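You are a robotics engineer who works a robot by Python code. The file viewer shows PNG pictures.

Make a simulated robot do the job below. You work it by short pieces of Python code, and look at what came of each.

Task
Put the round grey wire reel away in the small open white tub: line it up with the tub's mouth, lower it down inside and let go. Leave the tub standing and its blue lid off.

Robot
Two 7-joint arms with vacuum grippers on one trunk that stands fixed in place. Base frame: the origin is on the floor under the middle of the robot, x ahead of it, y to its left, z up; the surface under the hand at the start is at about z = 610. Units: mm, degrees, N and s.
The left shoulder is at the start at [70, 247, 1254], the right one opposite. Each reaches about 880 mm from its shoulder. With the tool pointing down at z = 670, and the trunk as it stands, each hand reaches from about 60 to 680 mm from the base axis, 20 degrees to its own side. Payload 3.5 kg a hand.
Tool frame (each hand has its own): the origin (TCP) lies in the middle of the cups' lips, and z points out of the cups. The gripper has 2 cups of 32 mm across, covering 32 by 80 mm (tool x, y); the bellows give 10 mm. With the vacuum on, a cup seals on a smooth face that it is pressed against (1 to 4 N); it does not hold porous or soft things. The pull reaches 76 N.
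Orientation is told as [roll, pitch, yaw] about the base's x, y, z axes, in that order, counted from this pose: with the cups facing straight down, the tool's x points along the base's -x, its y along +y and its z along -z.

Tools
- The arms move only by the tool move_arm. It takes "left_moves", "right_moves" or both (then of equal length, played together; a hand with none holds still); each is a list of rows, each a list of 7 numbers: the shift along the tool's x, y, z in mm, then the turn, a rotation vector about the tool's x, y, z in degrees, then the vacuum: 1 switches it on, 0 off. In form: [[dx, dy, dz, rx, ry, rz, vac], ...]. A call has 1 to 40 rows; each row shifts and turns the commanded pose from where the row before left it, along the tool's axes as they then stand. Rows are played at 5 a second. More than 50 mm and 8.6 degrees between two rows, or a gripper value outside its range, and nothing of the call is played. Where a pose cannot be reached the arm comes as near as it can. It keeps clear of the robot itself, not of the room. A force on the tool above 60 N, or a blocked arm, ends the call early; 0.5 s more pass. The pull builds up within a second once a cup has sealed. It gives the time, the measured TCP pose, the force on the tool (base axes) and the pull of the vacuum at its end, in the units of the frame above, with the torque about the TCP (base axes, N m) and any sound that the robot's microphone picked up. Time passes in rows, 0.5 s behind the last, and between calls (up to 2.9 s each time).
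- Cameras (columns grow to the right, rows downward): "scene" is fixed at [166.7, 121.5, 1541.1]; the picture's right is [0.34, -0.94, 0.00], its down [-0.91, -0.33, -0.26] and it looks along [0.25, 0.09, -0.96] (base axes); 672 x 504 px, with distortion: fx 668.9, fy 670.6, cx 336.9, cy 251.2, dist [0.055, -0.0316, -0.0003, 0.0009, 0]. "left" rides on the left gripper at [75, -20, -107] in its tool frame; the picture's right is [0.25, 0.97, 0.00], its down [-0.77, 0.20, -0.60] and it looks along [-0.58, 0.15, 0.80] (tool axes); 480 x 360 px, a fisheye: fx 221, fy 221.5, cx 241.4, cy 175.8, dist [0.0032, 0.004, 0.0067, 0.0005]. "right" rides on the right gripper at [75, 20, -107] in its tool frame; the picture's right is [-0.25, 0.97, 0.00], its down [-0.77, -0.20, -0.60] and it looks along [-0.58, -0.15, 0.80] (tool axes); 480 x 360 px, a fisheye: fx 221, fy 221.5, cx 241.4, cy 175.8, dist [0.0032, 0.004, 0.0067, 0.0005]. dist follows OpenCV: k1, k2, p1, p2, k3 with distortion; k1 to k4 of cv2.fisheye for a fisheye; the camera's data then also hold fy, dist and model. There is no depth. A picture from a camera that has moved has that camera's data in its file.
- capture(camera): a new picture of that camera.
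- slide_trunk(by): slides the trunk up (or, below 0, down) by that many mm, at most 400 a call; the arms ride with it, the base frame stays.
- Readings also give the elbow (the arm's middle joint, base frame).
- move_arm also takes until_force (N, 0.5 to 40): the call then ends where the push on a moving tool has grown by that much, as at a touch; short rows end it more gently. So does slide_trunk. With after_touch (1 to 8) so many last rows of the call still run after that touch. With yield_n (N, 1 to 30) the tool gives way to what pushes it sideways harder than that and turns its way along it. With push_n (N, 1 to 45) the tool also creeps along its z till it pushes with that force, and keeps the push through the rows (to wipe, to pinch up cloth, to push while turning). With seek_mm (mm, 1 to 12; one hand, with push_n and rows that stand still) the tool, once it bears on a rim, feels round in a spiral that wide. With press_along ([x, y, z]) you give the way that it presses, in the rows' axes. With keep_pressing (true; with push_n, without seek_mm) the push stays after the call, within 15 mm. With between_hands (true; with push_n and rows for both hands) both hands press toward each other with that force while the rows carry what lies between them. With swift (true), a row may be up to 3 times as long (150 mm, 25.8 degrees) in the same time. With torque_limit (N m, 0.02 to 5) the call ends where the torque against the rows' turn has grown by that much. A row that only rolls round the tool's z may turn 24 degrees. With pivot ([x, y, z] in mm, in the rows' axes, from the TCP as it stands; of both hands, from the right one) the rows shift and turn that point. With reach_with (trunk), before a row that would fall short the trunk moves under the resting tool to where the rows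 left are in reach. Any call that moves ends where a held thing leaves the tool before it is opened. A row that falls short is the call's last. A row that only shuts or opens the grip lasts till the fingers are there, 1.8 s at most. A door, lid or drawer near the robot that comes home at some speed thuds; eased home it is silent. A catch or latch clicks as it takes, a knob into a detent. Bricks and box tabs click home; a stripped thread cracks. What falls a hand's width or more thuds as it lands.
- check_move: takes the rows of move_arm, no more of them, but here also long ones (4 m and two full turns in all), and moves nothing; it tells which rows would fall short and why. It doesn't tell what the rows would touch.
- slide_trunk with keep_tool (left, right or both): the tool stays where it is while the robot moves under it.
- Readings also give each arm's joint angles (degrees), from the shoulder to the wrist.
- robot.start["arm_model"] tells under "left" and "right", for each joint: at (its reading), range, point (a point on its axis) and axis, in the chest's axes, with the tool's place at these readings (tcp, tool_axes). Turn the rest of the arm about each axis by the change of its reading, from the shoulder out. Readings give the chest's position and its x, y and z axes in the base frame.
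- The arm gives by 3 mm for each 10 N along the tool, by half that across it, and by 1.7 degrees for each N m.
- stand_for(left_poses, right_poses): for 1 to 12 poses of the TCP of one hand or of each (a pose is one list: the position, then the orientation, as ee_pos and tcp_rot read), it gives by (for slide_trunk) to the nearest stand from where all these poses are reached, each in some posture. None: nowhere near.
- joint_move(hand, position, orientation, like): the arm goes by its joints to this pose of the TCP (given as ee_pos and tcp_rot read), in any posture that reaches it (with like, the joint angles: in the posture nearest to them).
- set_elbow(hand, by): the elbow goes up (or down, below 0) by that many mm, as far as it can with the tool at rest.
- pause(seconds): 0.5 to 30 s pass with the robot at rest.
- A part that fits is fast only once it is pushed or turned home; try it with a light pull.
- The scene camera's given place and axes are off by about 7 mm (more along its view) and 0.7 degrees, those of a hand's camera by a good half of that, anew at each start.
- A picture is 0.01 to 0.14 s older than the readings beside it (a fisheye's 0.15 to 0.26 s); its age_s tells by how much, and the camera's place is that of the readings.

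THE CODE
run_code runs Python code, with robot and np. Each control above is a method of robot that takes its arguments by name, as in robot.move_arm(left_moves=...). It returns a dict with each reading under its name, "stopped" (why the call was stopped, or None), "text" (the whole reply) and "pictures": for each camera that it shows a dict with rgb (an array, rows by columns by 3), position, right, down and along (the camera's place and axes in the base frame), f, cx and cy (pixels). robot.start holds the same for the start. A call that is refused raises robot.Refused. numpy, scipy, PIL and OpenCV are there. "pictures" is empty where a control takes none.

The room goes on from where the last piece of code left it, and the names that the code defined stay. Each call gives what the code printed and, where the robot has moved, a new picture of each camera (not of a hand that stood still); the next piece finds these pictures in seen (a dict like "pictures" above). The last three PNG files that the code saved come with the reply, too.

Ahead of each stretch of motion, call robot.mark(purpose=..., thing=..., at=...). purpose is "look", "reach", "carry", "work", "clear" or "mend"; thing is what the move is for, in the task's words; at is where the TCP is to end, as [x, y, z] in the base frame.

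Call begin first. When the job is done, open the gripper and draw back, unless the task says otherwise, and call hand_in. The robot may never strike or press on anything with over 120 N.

Request:
begin()

```text
The code runs in /workdir/runs/start0.
time_s: 0.0
left_ee_pos: [344.3, 429.9, 980.3]
left_tcp_rot: [0.1, 0.0, 0.0]
left_ft_force: [0.0, 0.7, 0.1]
left_ft_torque: [0.02, 0.02, 0.0]
left_pull: 0.0
left_joint angles: [133.9, 7.5, -39.1, 131.6, -22.7, -6.0, -31.0]
left_elbow: [341.8, 312.5, 1478.5]
right_ee_pos: [458.7, 7.8, 966.3]
right_tcp_rot: [0.0, 0.1, 0.0]
right_ft_force: [-1.0, 0.4, -0.1]
right_ft_torque: [-0.01, -0.01, 0.0]
right_pull: 0.1
right_joint angles: [127.9, -16.5, 32.7, 103.7, 17.7, -23.1, 25.7]
right_elbow: [349.9, -128.5, 1439.7]
trunk travel left (down, up): [-749.0, 91.0]
chest position: [-0.2, -0.6, 1253.3]
chest axes: [[1.0, -0.0002, -0.0002], [0.0002, 1.0, -0.0001], [0.0002, 0.0001, 1.0]]
at 0 s; pictures: scene, right, left
```

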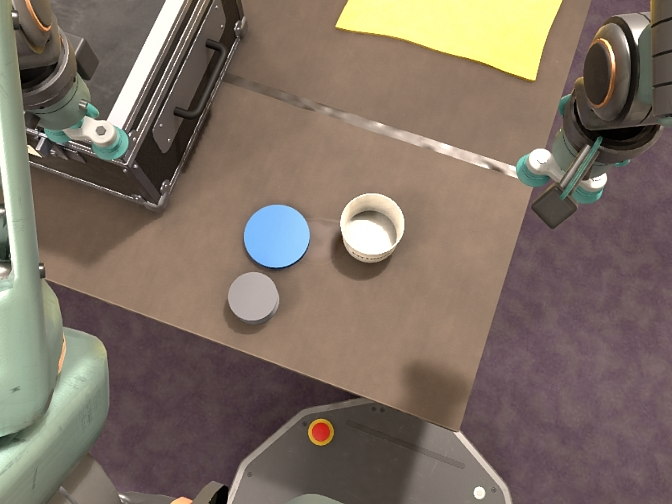

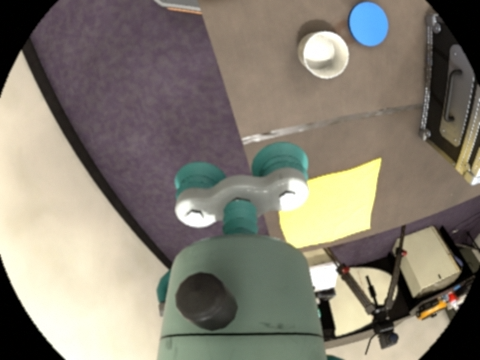

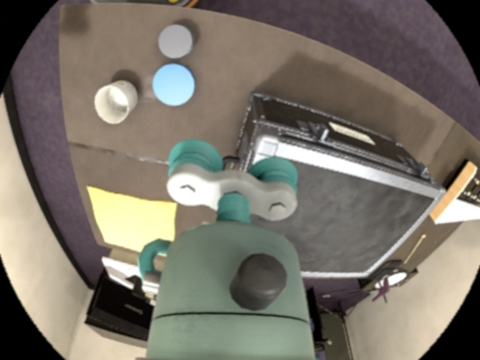

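```python
import cv2
from PIL import Image
print(robot.start.keys())
P=robot.start['pictures']
for k,v in P.items():
    print(k,{a:b for a,b in v.items() if a!='rgb'})
print(robot.start['arm_model'])
def crop(p,box,s,name):
    im=Image.fromarray(p['rgb']).crop(box)
    im=im.resize((im.width*s,im.height*s),Image.BICUBIC); im.save(name)
crop(P['scene'],(210,180,420,340),6,'s.png')
crop(P['left'],(80,10,220,140),7,'l.png')
crop(P['right'],(280,0,410,100),8,'r.png')
```

```text
dict_keys(['stopped', 'text', 'time_s', 'left_ee_pos', 'left_tcp_rot', 'left_ft_force', 'left_ft_torque', 'left_pull', 'left_joint angles', 'left_elbow', 'right_ee_pos', 'right_tcp_rot', 'right_ft_force', 'right_ft_torque', 'right_pull', 'right_joint angles', 'right_elbow', 'trunk travel left (down, up)', 'chest position', 'chest axes', 'pictures', 'arm_model'])
scene {'position': array([ 166.7,  121.5, 1541.1]), 'right': array([ 0.3383, -0.941 ,  0.    ]), 'down': array([-0.9077, -0.3263, -0.2639]), 'along': array([ 0.2483,  0.0893, -0.9646]), 'f': 668.9, 'cx': 336.9, 'cy': 251.2, 'fy': 670.6, 'dist': array([ 0.055 , -0.0316, -0.0003,  0.0009,  0.    ]), 'model': 'radial', 'age_s': 0.123}
right {'position': array([ 385.2,   27. , 1074.2]), 'right': array([ 0.2535,  0.9673, -0.0013]), 'down': array([ 0.7706, -0.2011,  0.6048]), 'along': array([ 0.5848, -0.1544, -0.7964]), 'f': 221.0, 'cx': 241.4, 'cy': 175.8, 'fy': 221.5, 'dist': array([0.0032, 0.004 , 0.0067, 0.0005]), 'model': 'fisheye', 'age_s': 0.168}
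left {'position': array([ 268.6,  410.8, 1089.5]), 'right': array([-2.509e-01,  9.680e-01, -5.000e-04]), 'down': array([0.7718, 0.2003, 0.6035]), 'along': array([ 0.5843,  0.1511, -0.7974]), 'f': 221.0, 'cx': 241.4, 'cy': 175.8, 'fy': 221.5, 'dist': array([0.0032, 0.004 , 0.0067, 0.0005]), 'model': 'fisheye', 'age_s': 0.181}
{'left': {'at': [133.88, 7.46, -39.06, 131.62, -22.73, -5.99, -31.0], 'range': [[-66.0, 170.0], [-23.0, 147.0], [-147.0, 147.0], [2.0, 144.0], [-84.0, 84.0], [-115.0, 115.0], [-172.0, 172.0]], 'point': [[69.8, 174.0, 0.1], [69.8, 246.5, 0.1], [146.4, 260.4, 73.8], [340.0, 312.3, 226.5], [336.7, 425.7, -5.1], [343.7, 429.9, -82.4], [343.7, 429.9, -137.4]], 'axis': [[0.0, -1.0, -0.0001], [-0.6932, -0.0001, 0.7207], [-0.7146, -0.1297, -0.6874], [-0.5094, 0.7699, 0.3844], [0.8526, 0.512, 0.1045], [0.5148, -0.8573, -0.0001], [-0.0002, -0.0002, 1.0]], 'slides': [False, False, False, False, False, False, False], 'tcp': [343.7, 429.9, -272.4], 'tool_axes': [[-1.0, 0.0002, -0.0002], [0.0002, 1.0, 0.0002], [0.0002, 0.0002, -1.0]]}, 'right': {'at': [127.88, -16.49, 32.68, 103.69, 17.69, -23.12, 25.67], 'range': [[-66.0, 170.0], [-23.0, 147.0], [-147.0, 147.0], [2.0, 144.0], [-84.0, 84.0], [-115.0, 115.0], [-172.0, 172.0]], 'point': [[69.8, -174.4, 0.1], [69.8, -246.9, 0.0], [150.9, -216.5, 63.2], [352.5, -129.4, 186.9], [430.9, -5.4, -25.3], [458.4, 7.8, -96.7], [458.4, 7.8, -151.7]], 'axis': [[0.0, -1.0, -0.0001], [0.6141, 0.0001, -0.7892], [0.7567, 0.2838, 0.5889], [-0.5201, 0.807, 0.2795], [-0.8289, -0.3982, -0.3928], [0.433, -0.9014, -0.0001], [0.0002, 0.0002, -1.0]], 'slides': [False, False, False, False, False, False, False], 'tcp': [458.4, 7.8, -286.7], 'tool_axes': [[-1.0, 0.0002, -0.0002], [0.0002, 1.0, 0.0002], [0.0002, 0.0002, -1.0]]}}
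at 0 s; pictures: s.png, l.png, r.png
```

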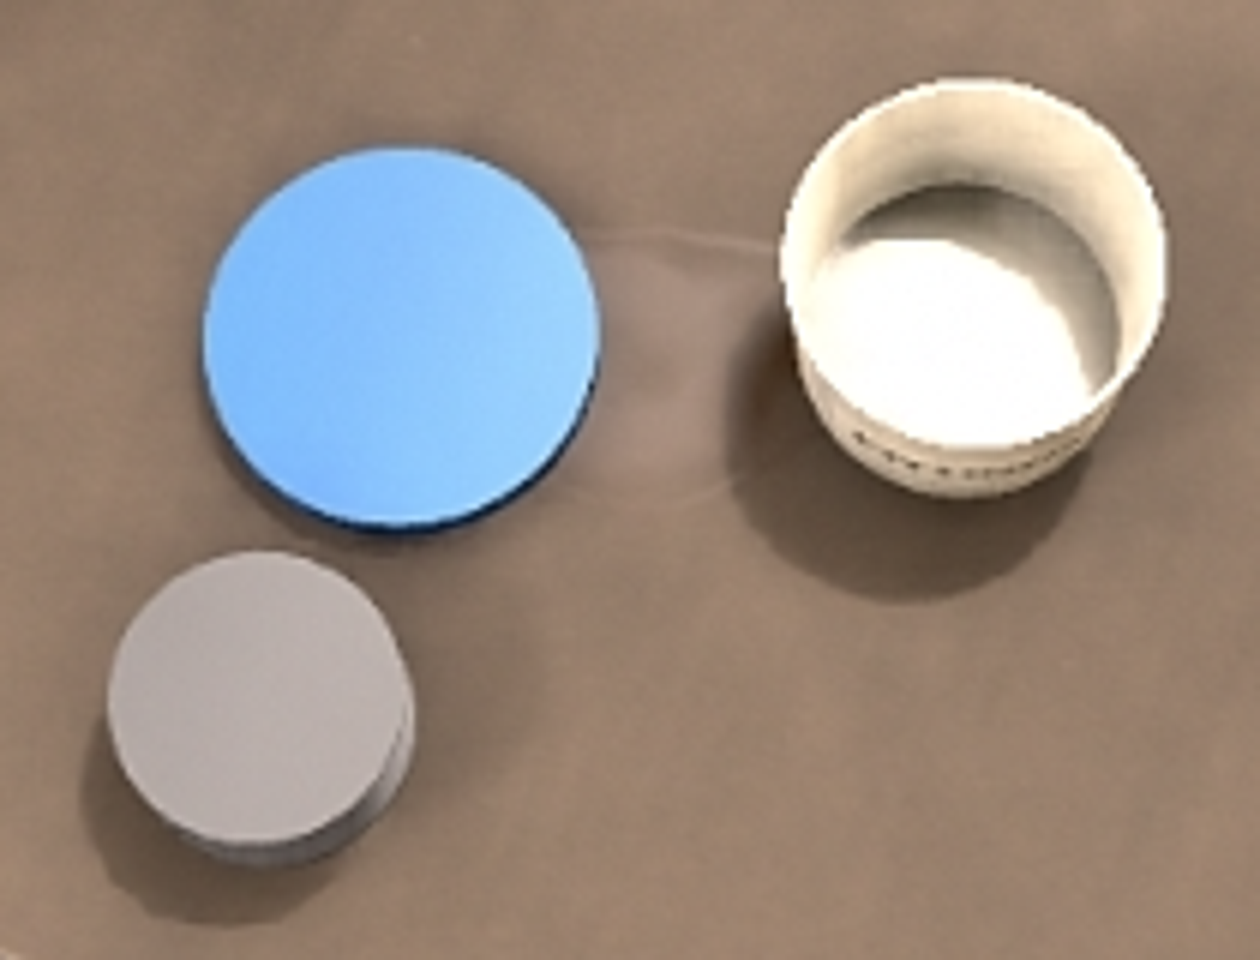

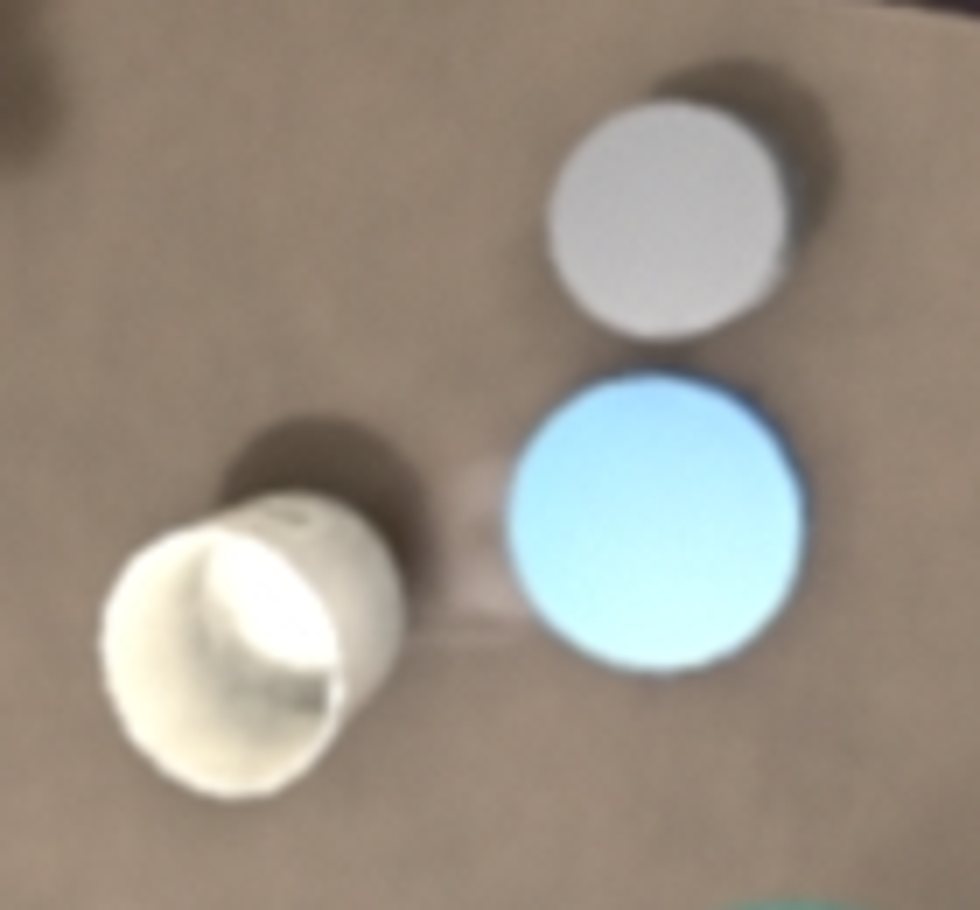

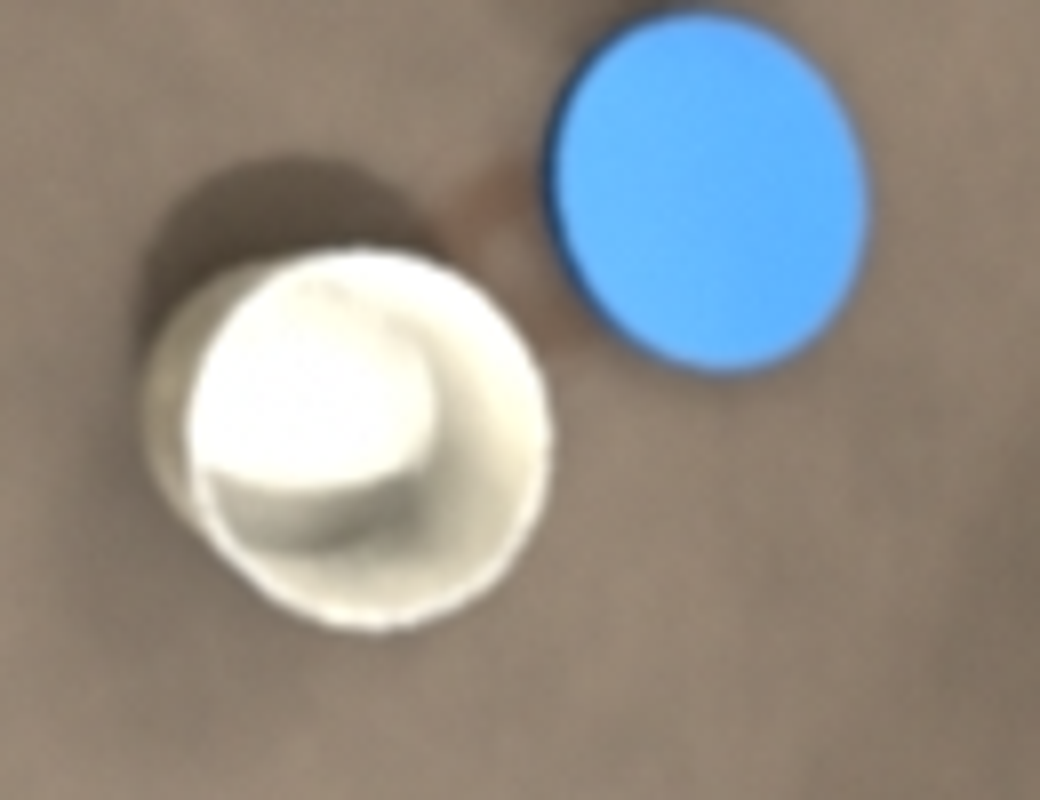

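```python
from scipy.optimize import least_squares
from scipy import ndimage as ndi
from scipy.spatial.transform import Rotation as Rot
def Kd(p): return np.array([[p['f'],0,p['cx']],[0,p['fy'],p['cy']],[0,0,1.]]), np.array(p['dist'],float)
def Rc(p):
    R=np.array([p['right'],p['down'],p['along']],float)
    u,s,vt=np.linalg.svd(R); return u@vt
def proj(p,X):
    X=np.atleast_2d(X).astype(float); c=(X-p['position'])@Rc(p).T
    K,d=Kd(p)
    if p['model']=='fisheye':
        r=np.hypot(c[:,0],c[:,1]); th=np.arctan2(r,c[:,2]); td=th*(1+d[0]*th**2+d[1]*th**4+d[2]*th**6+d[3]*th**8)
        return np.c_[p['f']*td*c[:,0]/r+p['cx'],p['fy']*td*c[:,1]/r+p['cy']]
    return cv2.projectPoints(c.reshape(-1,1,3),np.zeros(3),np.zeros(3),K,d)[0].reshape(-1,2)
def ray(p,uv):
    uv=np.atleast_2d(uv).astype(float); K,d=Kd(p)
    if p['model']=='fisheye':
        x=(uv[:,0]-p['cx'])/p['f']; y=(uv[:,1]-p['cy'])/p['fy']; td=np.hypot(x,y); th=td.copy()
        for i in range(30): th=td/(1+d[0]*th**2+d[1]*th**4+d[2]*th**6+d[3]*th**8)
        c=np.c_[np.sin(th)*x/td,np.sin(th)*y/td,np.cos(th)]
    else:
        n=cv2.undistortPoints(uv.reshape(-1,1,2),K,d).reshape(-1,2); c=np.c_[n,np.ones(len(n))]
    w=c@Rc(p); return w/np.linalg.norm(w,axis=1)[:,None]
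def onz(p,uv,z):
    r=ray(p,uv); t=(z-p['position'][2])/r[:,2]; return p['position']+r*t[:,None]
def circfit(X):
    A=np.c_[2*X[:,0],2*X[:,1],np.ones(len(X))]; b=X[:,0]**2+X[:,1]**2
    s=np.linalg.lstsq(A,b,rcond=None)[0]; r=np.sqrt(s[2]+s[0]**2+s[1]**2)
    return np.array([s[0],s[1],r,np.std(np.hypot(X[:,0]-s[0],X[:,1]-s[1])-r)])
def px(pts,box,s): return (np.array(pts,float)+0.5)/s-0.5+np.array(box[:2])
sb,lb,rb=(210,180),(80,10),(280,0)
obs={
'reel':{'scene':px([(108,697),(257,549),(407,697),(257,842),(152,592),(363,592),(363,800),(152,800)],sb,6),
        'left':px([(548,220),(668,99),(787,220),(665,340),(583,135),(752,135),(583,305)],lb,7)},
'lid':{'scene':px([(203,335),(402,146),(600,335),(402,525),(262,201),(541,201),(541,469),(262,469)],sb,6),
       'left':px([(506,522),(655,372),(805,525),(658,675)],lb,7),
       'right':px([(556,175),(700,12),(868,210),(725,372)],rb,8)},
'rim':{'scene':px([(780,262),(975,77),(1168,262),(975,450),(838,131),(1110,131),(1110,395),(838,395)],sb,6),
       'left':px([(100,645),(215,527),(345,685),(238,799),(135,555),(305,765),(145,755),(305,580)],lb,7),
       'right':px([(187,435),(365,247),(553,438),(372,633),(240,305),(500,305),(500,575),(240,570)],rb,8)}}
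for n,o in obs.items():
    print(n)
    for z in (610,620,630,640,650,660,670,680,690,700):
        print(z,[ (k,np.round(circfit(onz(P[k],v,z)),1).tolist()) for k,v in o.items()])
```

```text
reel
610 [('scene', [305.2, 298.3, 35.2, 0.4]), ('left', [314.5, 278.4, 37.6, 0.4])]
620 [('scene', [303.7, 296.4, 34.8, 0.4]), ('left', [313.5, 281.1, 36.8, 0.4])]
630 [('scene', [302.2, 294.5, 34.5, 0.4]), ('left', [312.6, 283.9, 36.0, 0.4])]
640 [('scene', [300.7, 292.6, 34.1, 0.4]), ('left', [311.6, 286.6, 35.2, 0.4])]
650 [('scene', [299.2, 290.7, 33.7, 0.4]), ('left', [310.7, 289.4, 34.4, 0.4])]
660 [('scene', [297.7, 288.8, 33.3, 0.4]), ('left', [309.7, 292.2, 33.7, 0.4])]
670 [('scene', [296.3, 286.9, 32.9, 0.4]), ('left', [308.7, 294.9, 32.9, 0.4])]
680 [('scene', [294.8, 285.0, 32.6, 0.4]), ('left', [307.8, 297.7, 32.1, 0.4])]
690 [('scene', [293.3, 283.1, 32.2, 0.4]), ('left', [306.8, 300.5, 31.3, 0.4])]
700 [('scene', [291.8, 281.2, 31.8, 0.4]), ('left', [305.9, 303.2, 30.5, 0.4])]
lid
610 [('scene', [399.5, 298.4, 47.8, 0.4]), ('left', [413.2, 290.0, 50.7, 0.3]), ('right', [405.2, 300.6, 50.0, 0.3])]
620 [('scene', [397.0, 296.5, 47.3, 0.4]), ('left', [410.2, 292.5, 49.6, 0.3]), ('right', [404.8, 294.7, 48.9, 0.3])]
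630 [('scene', [394.5, 294.6, 46.8, 0.4]), ('left', [407.2, 295.0, 48.6, 0.3]), ('right', [404.3, 288.8, 47.8, 0.3])]
640 [('scene', [392.0, 292.7, 46.3, 0.4]), ('left', [404.2, 297.5, 47.5, 0.3]), ('right', [403.9, 282.9, 46.7, 0.3])]
650 [('scene', [389.5, 290.8, 45.7, 0.4]), ('left', [401.1, 300.1, 46.5, 0.3]), ('right', [403.5, 277.0, 45.7, 0.3])]
660 [('scene', [387.0, 288.9, 45.2, 0.4]), ('left', [398.1, 302.6, 45.4, 0.3]), ('right', [403.0, 271.1, 44.6, 0.2])]
670 [('scene', [384.5, 287.0, 44.7, 0.4]), ('left', [395.1, 305.1, 44.4, 0.3]), ('right', [402.6, 265.2, 43.5, 0.2])]
680 [('scene', [382.0, 285.1, 44.2, 0.4]), ('left', [392.1, 307.6, 43.3, 0.3]), ('right', [402.2, 259.3, 42.4, 0.2])]
690 [('scene', [379.5, 283.2, 43.7, 0.4]), ('left', [389.1, 310.1, 42.2, 0.3]), ('right', [401.7, 253.4, 41.4, 0.2])]
700 [('scene', [377.0, 281.3, 43.2, 0.4]), ('left', [386.1, 312.7, 41.2, 0.3]), ('right', [401.3, 247.5, 40.3, 0.2])]
rim
610 [('scene', [463.6, 174.0, 47.2, 0.3]), ('left', [487.1, 129.5, 52.3, 0.9]), ('right', [465.4, 189.1, 52.3, 0.5])]
620 [('scene', [460.4, 173.4, 46.7, 0.3]), ('left', [482.6, 135.4, 51.2, 0.9]), ('right', [463.6, 185.6, 51.2, 0.5])]
630 [('scene', [457.2, 172.9, 46.2, 0.3]), ('left', [478.0, 141.2, 50.1, 0.9]), ('right', [461.9, 182.1, 50.0, 0.4])]
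640 [('scene', [454.1, 172.3, 45.7, 0.3]), ('left', [473.4, 147.1, 49.1, 0.9]), ('right', [460.2, 178.7, 48.9, 0.4])]
650 [('scene', [450.9, 171.7, 45.2, 0.2]), ('left', [468.9, 153.0, 48.0, 0.8]), ('right', [458.5, 175.2, 47.8, 0.4])]
660 [('scene', [447.7, 171.2, 44.7, 0.2]), ('left', [464.3, 158.8, 46.9, 0.8]), ('right', [456.7, 171.7, 46.7, 0.4])]
670 [('scene', [444.5, 170.6, 44.2, 0.2]), ('left', [459.8, 164.7, 45.8, 0.8]), ('right', [455.0, 168.2, 45.5, 0.4])]
680 [('scene', [441.3, 170.0, 43.7, 0.2]), ('left', [455.2, 170.6, 44.7, 0.8]), ('right', [453.3, 164.7, 44.4, 0.4])]
690 [('scene', [438.1, 169.5, 43.1, 0.2]), ('left', [450.7, 176.4, 43.6, 0.8]), ('right', [451.5, 161.2, 43.3, 0.4])]
700 [('scene', [434.9, 168.9, 42.6, 0.2]), ('left', [446.1, 182.3, 42.5, 0.7]), ('right', [449.8, 157.7, 42.1, 0.4])]
at 0 s; pictures: none, as the robot has not moved
```

```python
def avg(cam,n=6):
    ps=[robot.capture(camera=cam)['pictures'][cam] for i in range(n)]
    p=dict(ps[-1]); p['f32']=np.mean([q['rgb'].astype(np.float32) for q in ps],0); p['rgb']=np.clip(p['f32']+.5,0,255).astype(np.uint8)
    return p
A0={c:avg(c) for c in ('scene','left','right')}
for c in A0: print(c,A0[c]['position'],A0[c]['along'])
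crop(A0['scene'],(330,185,415,275),12,'s.png')
crop(A0['scene'],(500,110,640,240),8,'g.png')
crop(A0['left'],(150,125,320,260),7,'l.png')
```

```text
scene [ 166.7  121.5 1541.1] [ 0.2483  0.0893 -0.9646]
left [ 268.6  410.8 1089.5] [ 0.5843  0.1511 -0.7974]
right [ 385.2   27.  1074.2] [ 0.5848 -0.1544 -0.7964]
at 0 s; pictures: s.png, g.png, l.png
```

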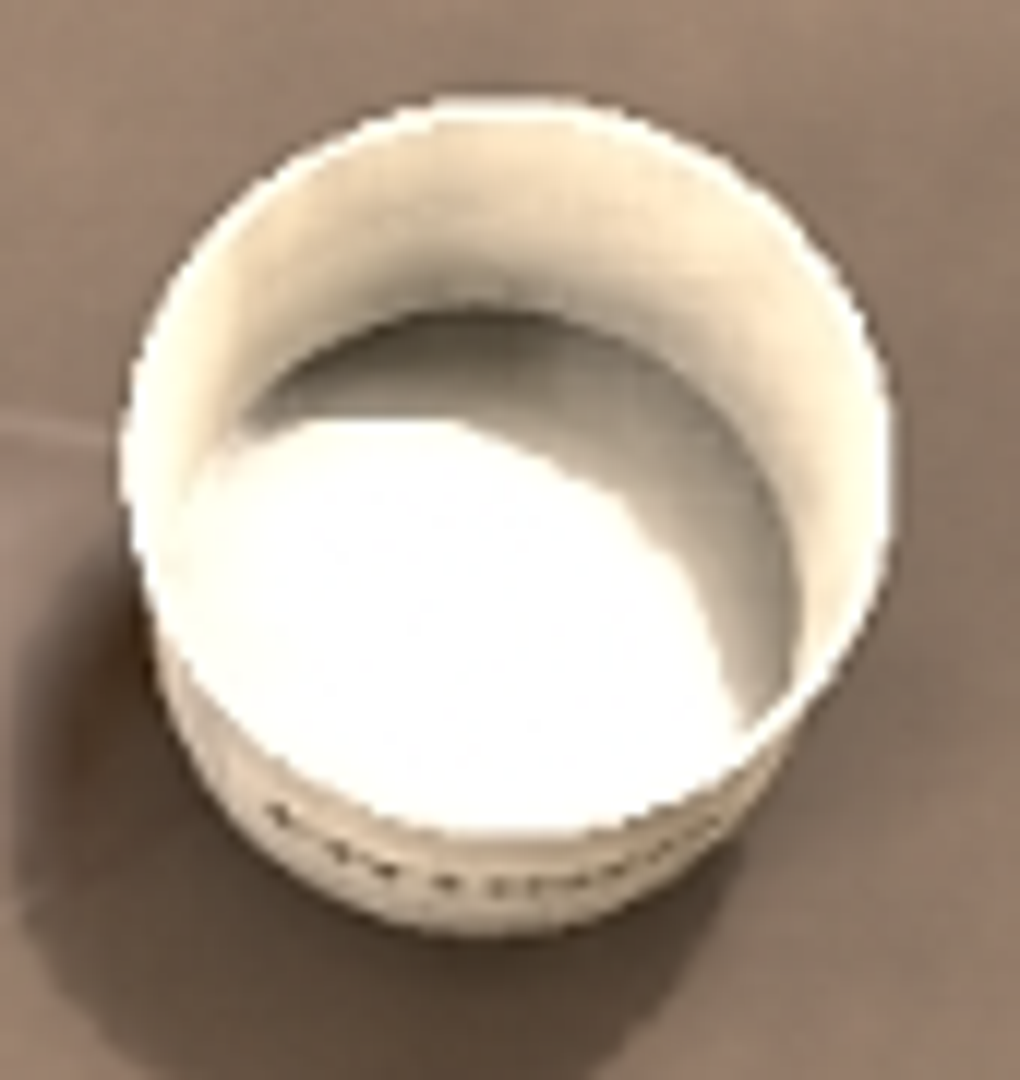

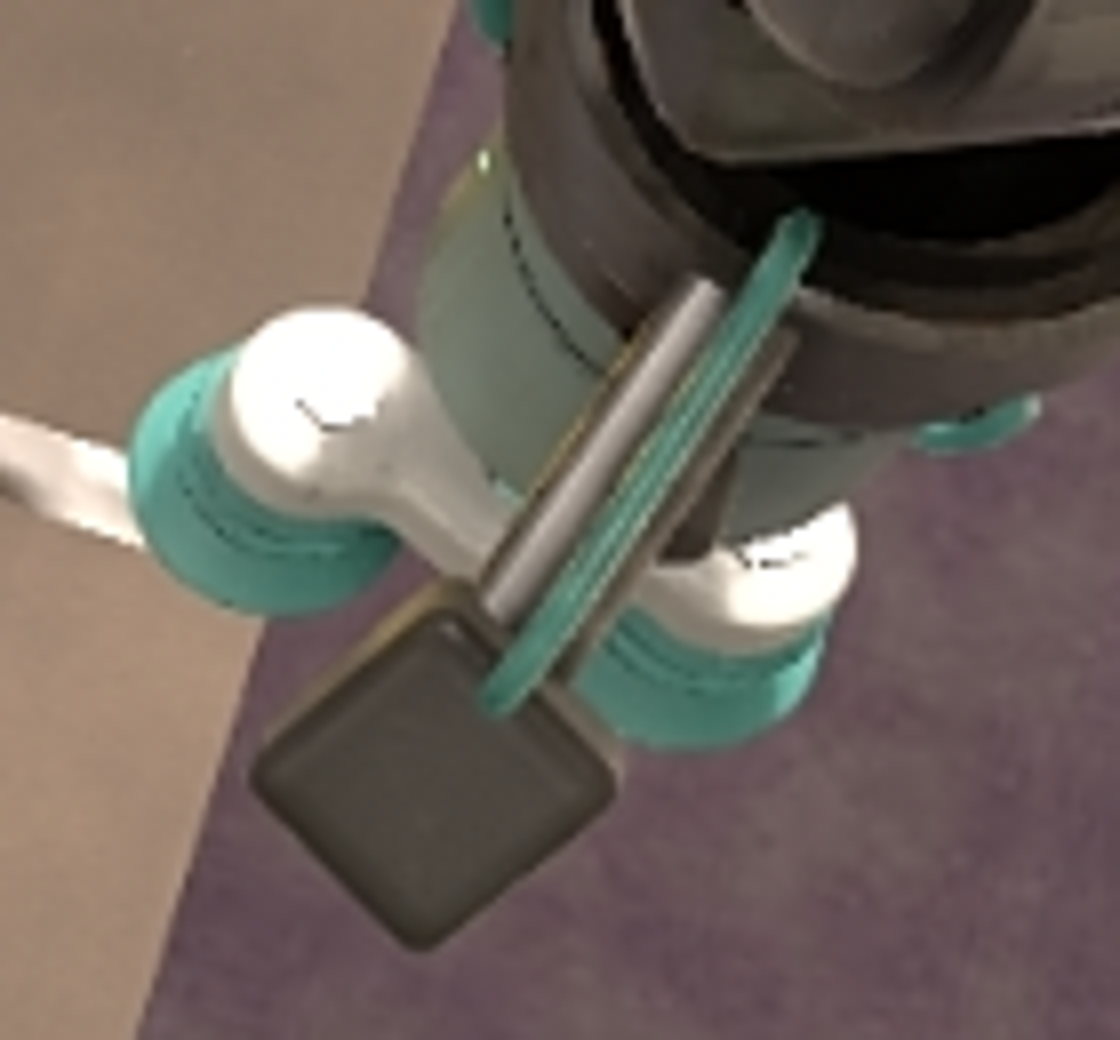

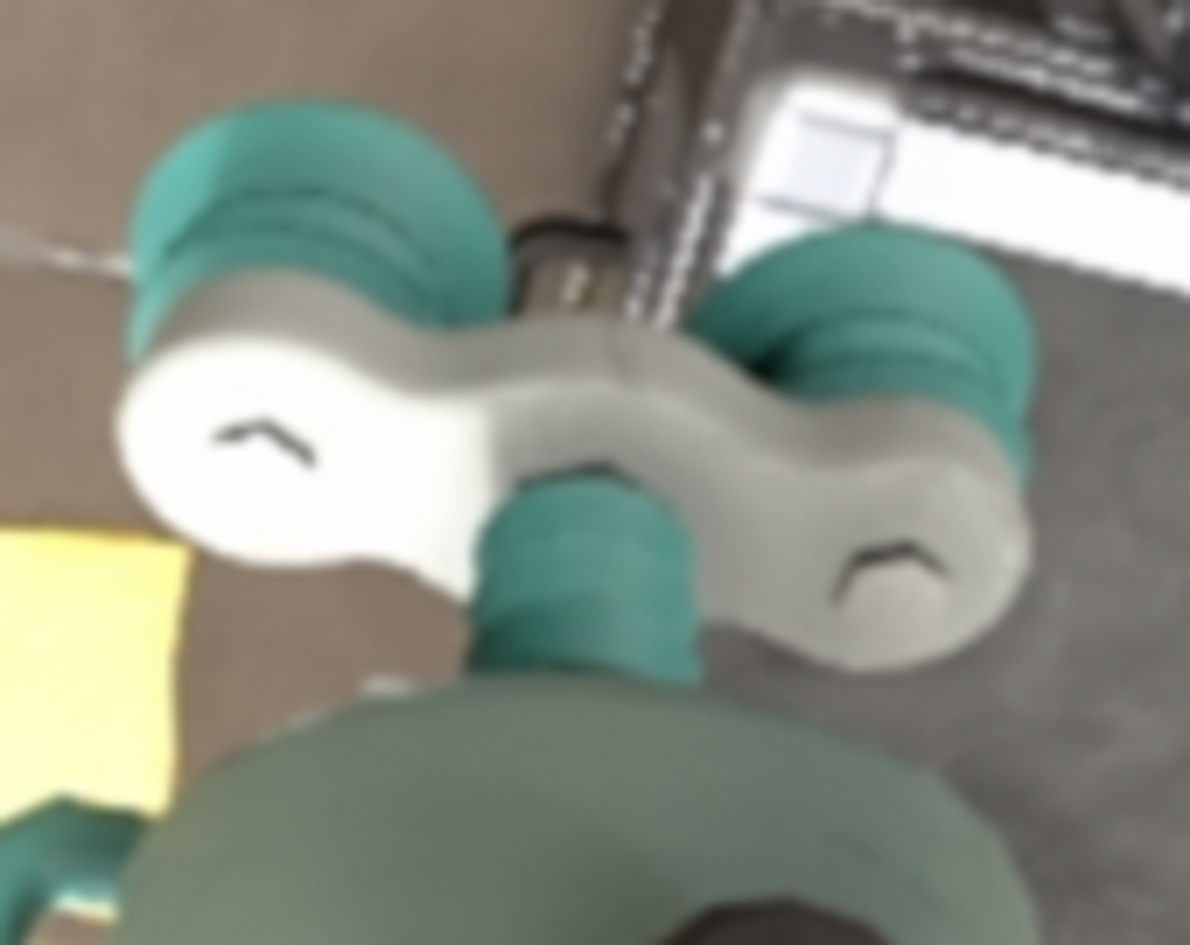

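```python
S=A0['scene']; b=(330,185)
flo=px([(245,415),(300,366),(380,322),(480,306),(580,320),(680,366),(750,445),(792,540),(805,610)],b,12)
foot=px([(165,690),(205,785),(280,866),(380,922),(490,938),(600,915),(700,850),(760,780)],b,12)
rin=px([(500,126),(400,140),(620,140),(740,205),(840,330),(868,450),(850,570),(800,665),(745,735),(270,215)],b,12)
for z in (610,613,616): print(z,'floor',circfit(onz(S,flo,z)).round(1),'foot',circfit(onz(S,foot,z)).round(1))
for z in (670,680,690): print(z,'rim in',circfit(onz(S,rin,z)).round(1))
R0=np.diag([-1.,1,-1])
def Rtool(rpy): return Rot.from_euler('xyz',rpy,degrees=True).as_matrix()@R0
def circ(c,r,n=90,R=np.eye(3)):
    a=np.linspace(0,2*np.pi,n,endpoint=False); return np.array(c)+np.c_[r*np.cos(a),r*np.sin(a),0*a]@R.T
def overlay(p,box,s,name,sets):
    im=np.array(Image.fromarray(p['rgb']).crop(box).resize(((box[2]-box[0])*s,(box[3]-box[1])*s),Image.BICUBIC))
    for X,col in sets:
        uv=proj(p,X) if X.shape[1]==3 else X
        for u in (uv-np.array(box[:2])+.5)*s-.5: cv2.circle(im,(int(round(u[0])),int(round(u[1]))),2,col,-1)
    Image.fromarray(im).save(name)
def cups(r,h):
    R=Rtool(r[h+'_tcp_rot']); t=np.array(r[h+'_ee_pos'])
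    return np.vstack([circ(t+R@[0,s*24,0],16,60,R) for s in (-1,1)])
st=robot.start
overlay(A0['left'],(150,125,320,260),7,'l.png',[(cups(st,'left'),(255,0,0))])
overlay(S,(500,110,640,240),8,'g.png',[(cups(st,'right'),(255,0,0))])
overlay(S,(10,70,150,190),8,'s.png',[(cups(st,'left'),(255,0,0))])
```

```text
610 floor [4.460e+02 1.703e+02 3.790e+01 2.000e-01] foot [4.427e+02 1.707e+02 3.860e+01 2.000e-01]
613 floor [4.451e+02 1.702e+02 3.780e+01 2.000e-01] foot [4.418e+02 1.705e+02 3.850e+01 2.000e-01]
616 floor [4.442e+02 1.700e+02 3.760e+01 2.000e-01] foot [4.409e+02 1.704e+02 3.830e+01 2.000e-01]
670 rim in [4.447e+02 1.702e+02 4.060e+01 3.000e-01]
680 rim in [4.415e+02 1.696e+02 4.010e+01 3.000e-01]
690 rim in [4.383e+02 1.691e+02 3.960e+01 3.000e-01]
at 0 s; pictures: l.png, g.png, s.png
```

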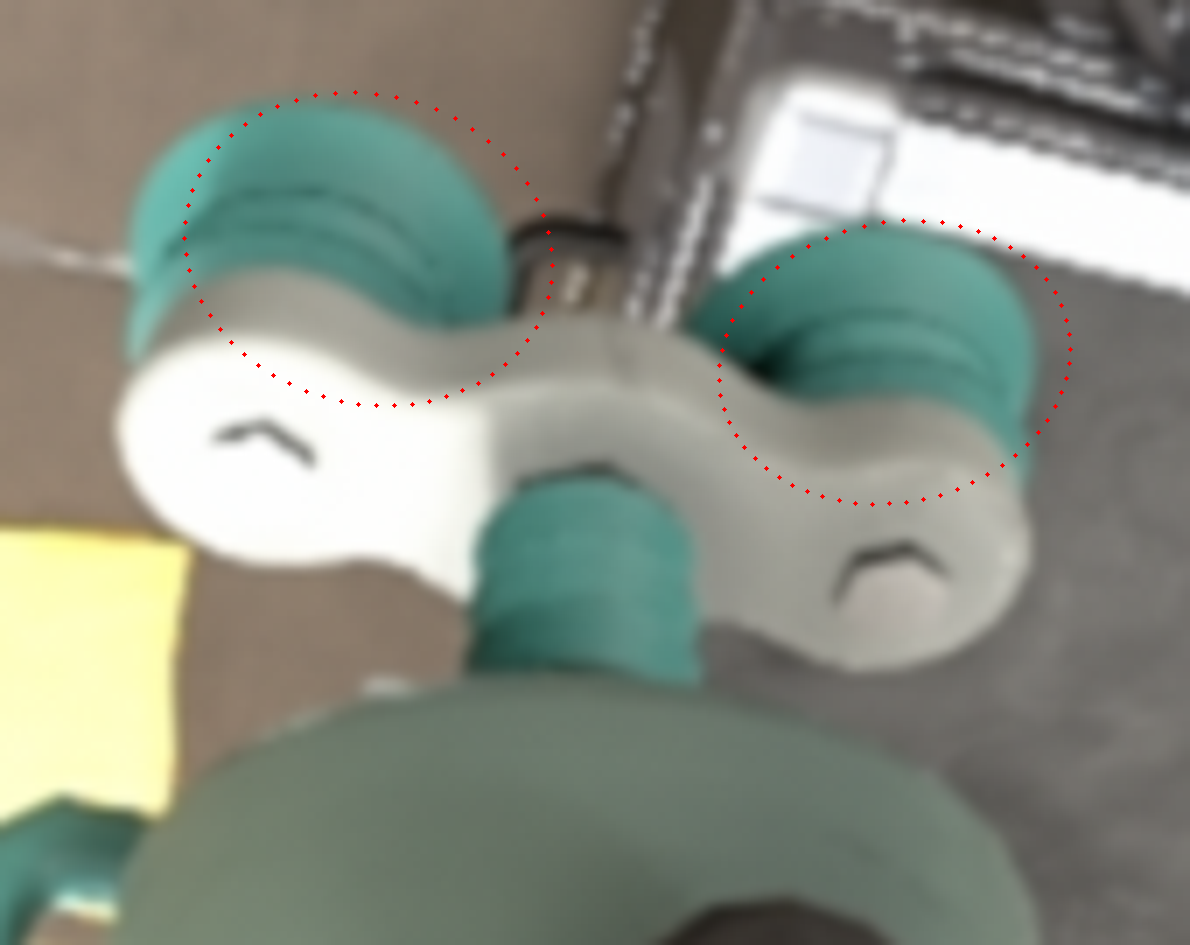

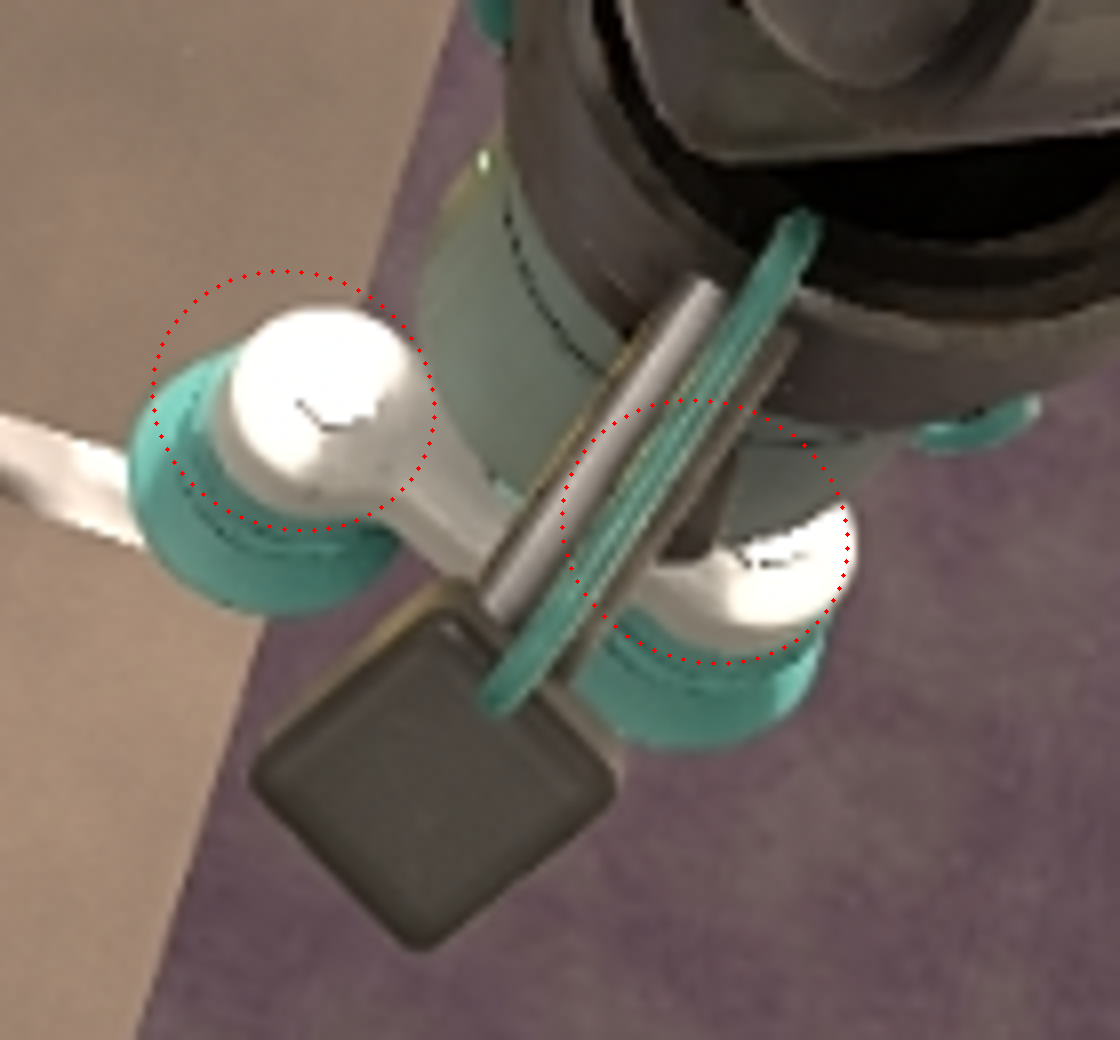

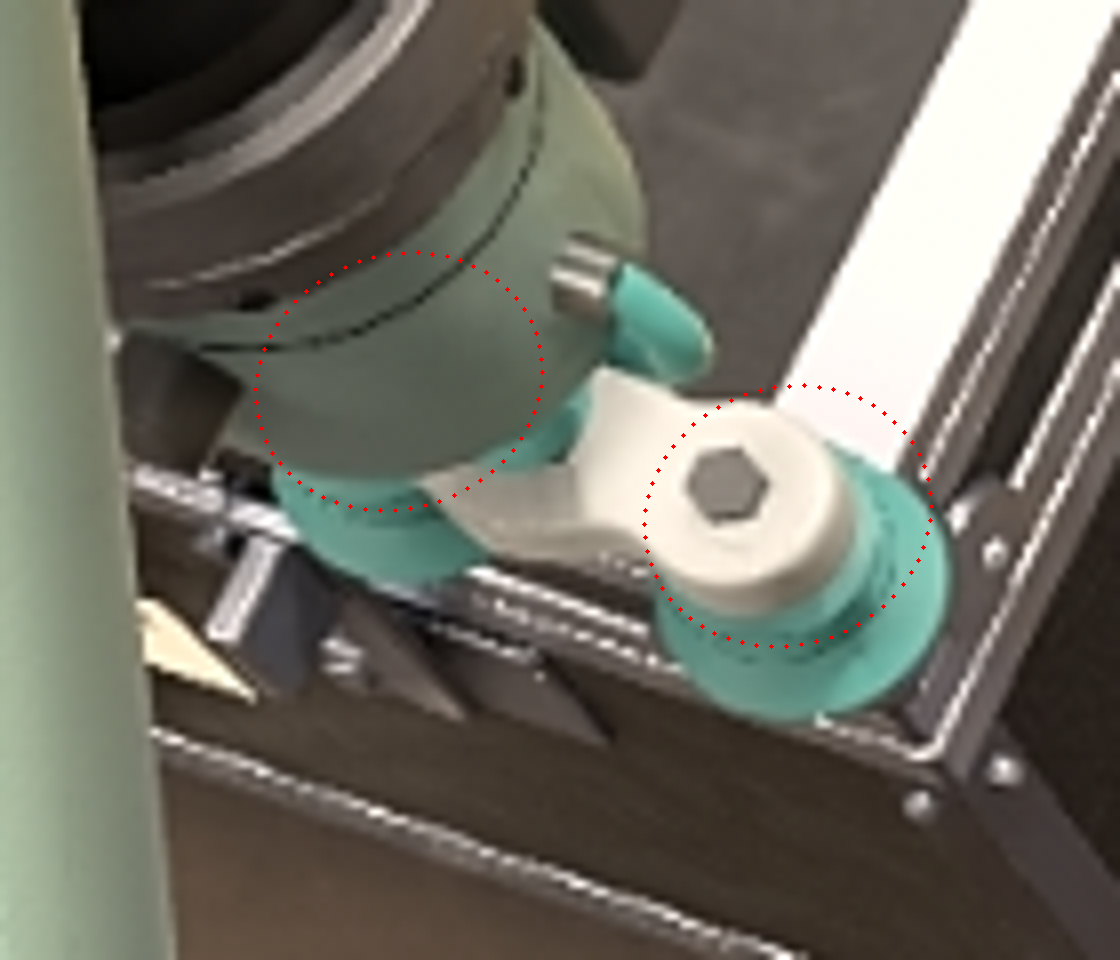

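```python
np.set_printoptions(suppress=True,linewidth=150)
def img(p): return p.get('f32',p['rgb'].astype(np.float32))
def edges(p,X,w=2.5,minstr=6,feat=None,sign=0):
    uv=proj(p,X); t=np.roll(uv,-1,0)-np.roll(uv,1,0); n=np.c_[t[:,1],-t[:,0]]; n/=np.linalg.norm(n,axis=1)[:,None]
    if np.mean(np.sum(n*(uv-uv.mean(0)),1))<0: n=-n
    I=img(p); I=(I/255)**2.2*255
    if feat is not None: I=feat(I)[...,None]
    s=np.arange(-w,w+.01,.1); out=[];ok=[]
    for u,nn in zip(uv,n):
        q=u+s[:,None]*nn
        v=np.stack([ndi.map_coordinates(I[...,c],[q[:,1],q[:,0]],order=1,mode='nearest') for c in range(I.shape[2])],1)
        g=ndi.gaussian_filter1d(v,6,axis=0,order=1,mode='nearest')*10
        m=np.linalg.norm(g,axis=1) if sign==0 else sign*g.sum(1)/np.sqrt(g.shape[1])
        i=np.argmax(m); out.append(q[i]); ok.append(m[i]>minstr and 3<i<len(s)-4)
    return np.array(out),np.array(ok)
E={}
zz={'reel':645,'lid':620,'rim':680}
for n,o in obs.items():
    for k,v in o.items():
        c=circfit(onz(A0[k],v,zz[n])); e,ok=edges(A0[k],circ([c[0],c[1],zz[n]],c[2],48),sign=-1)
        E[n,k]=e[ok]
teal=lambda I:(I[...,1]-I[...,0])/(I[...,1]+I[...,0]+8)*100
crop(A0['right'],(160,130,330,265),7,'r.png')
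overlay(S,(210,180,420,340),6,'s.png',[(v,(255,0,0)) for (n,k),v in E.items() if k=='scene'])
overlay(A0['left'],(80,10,220,140),7,'l.png',[(v,(255,0,0)) for (n,k),v in E.items() if k=='left'])
```

```text
at 0 s; pictures: r.png, s.png, l.png
```

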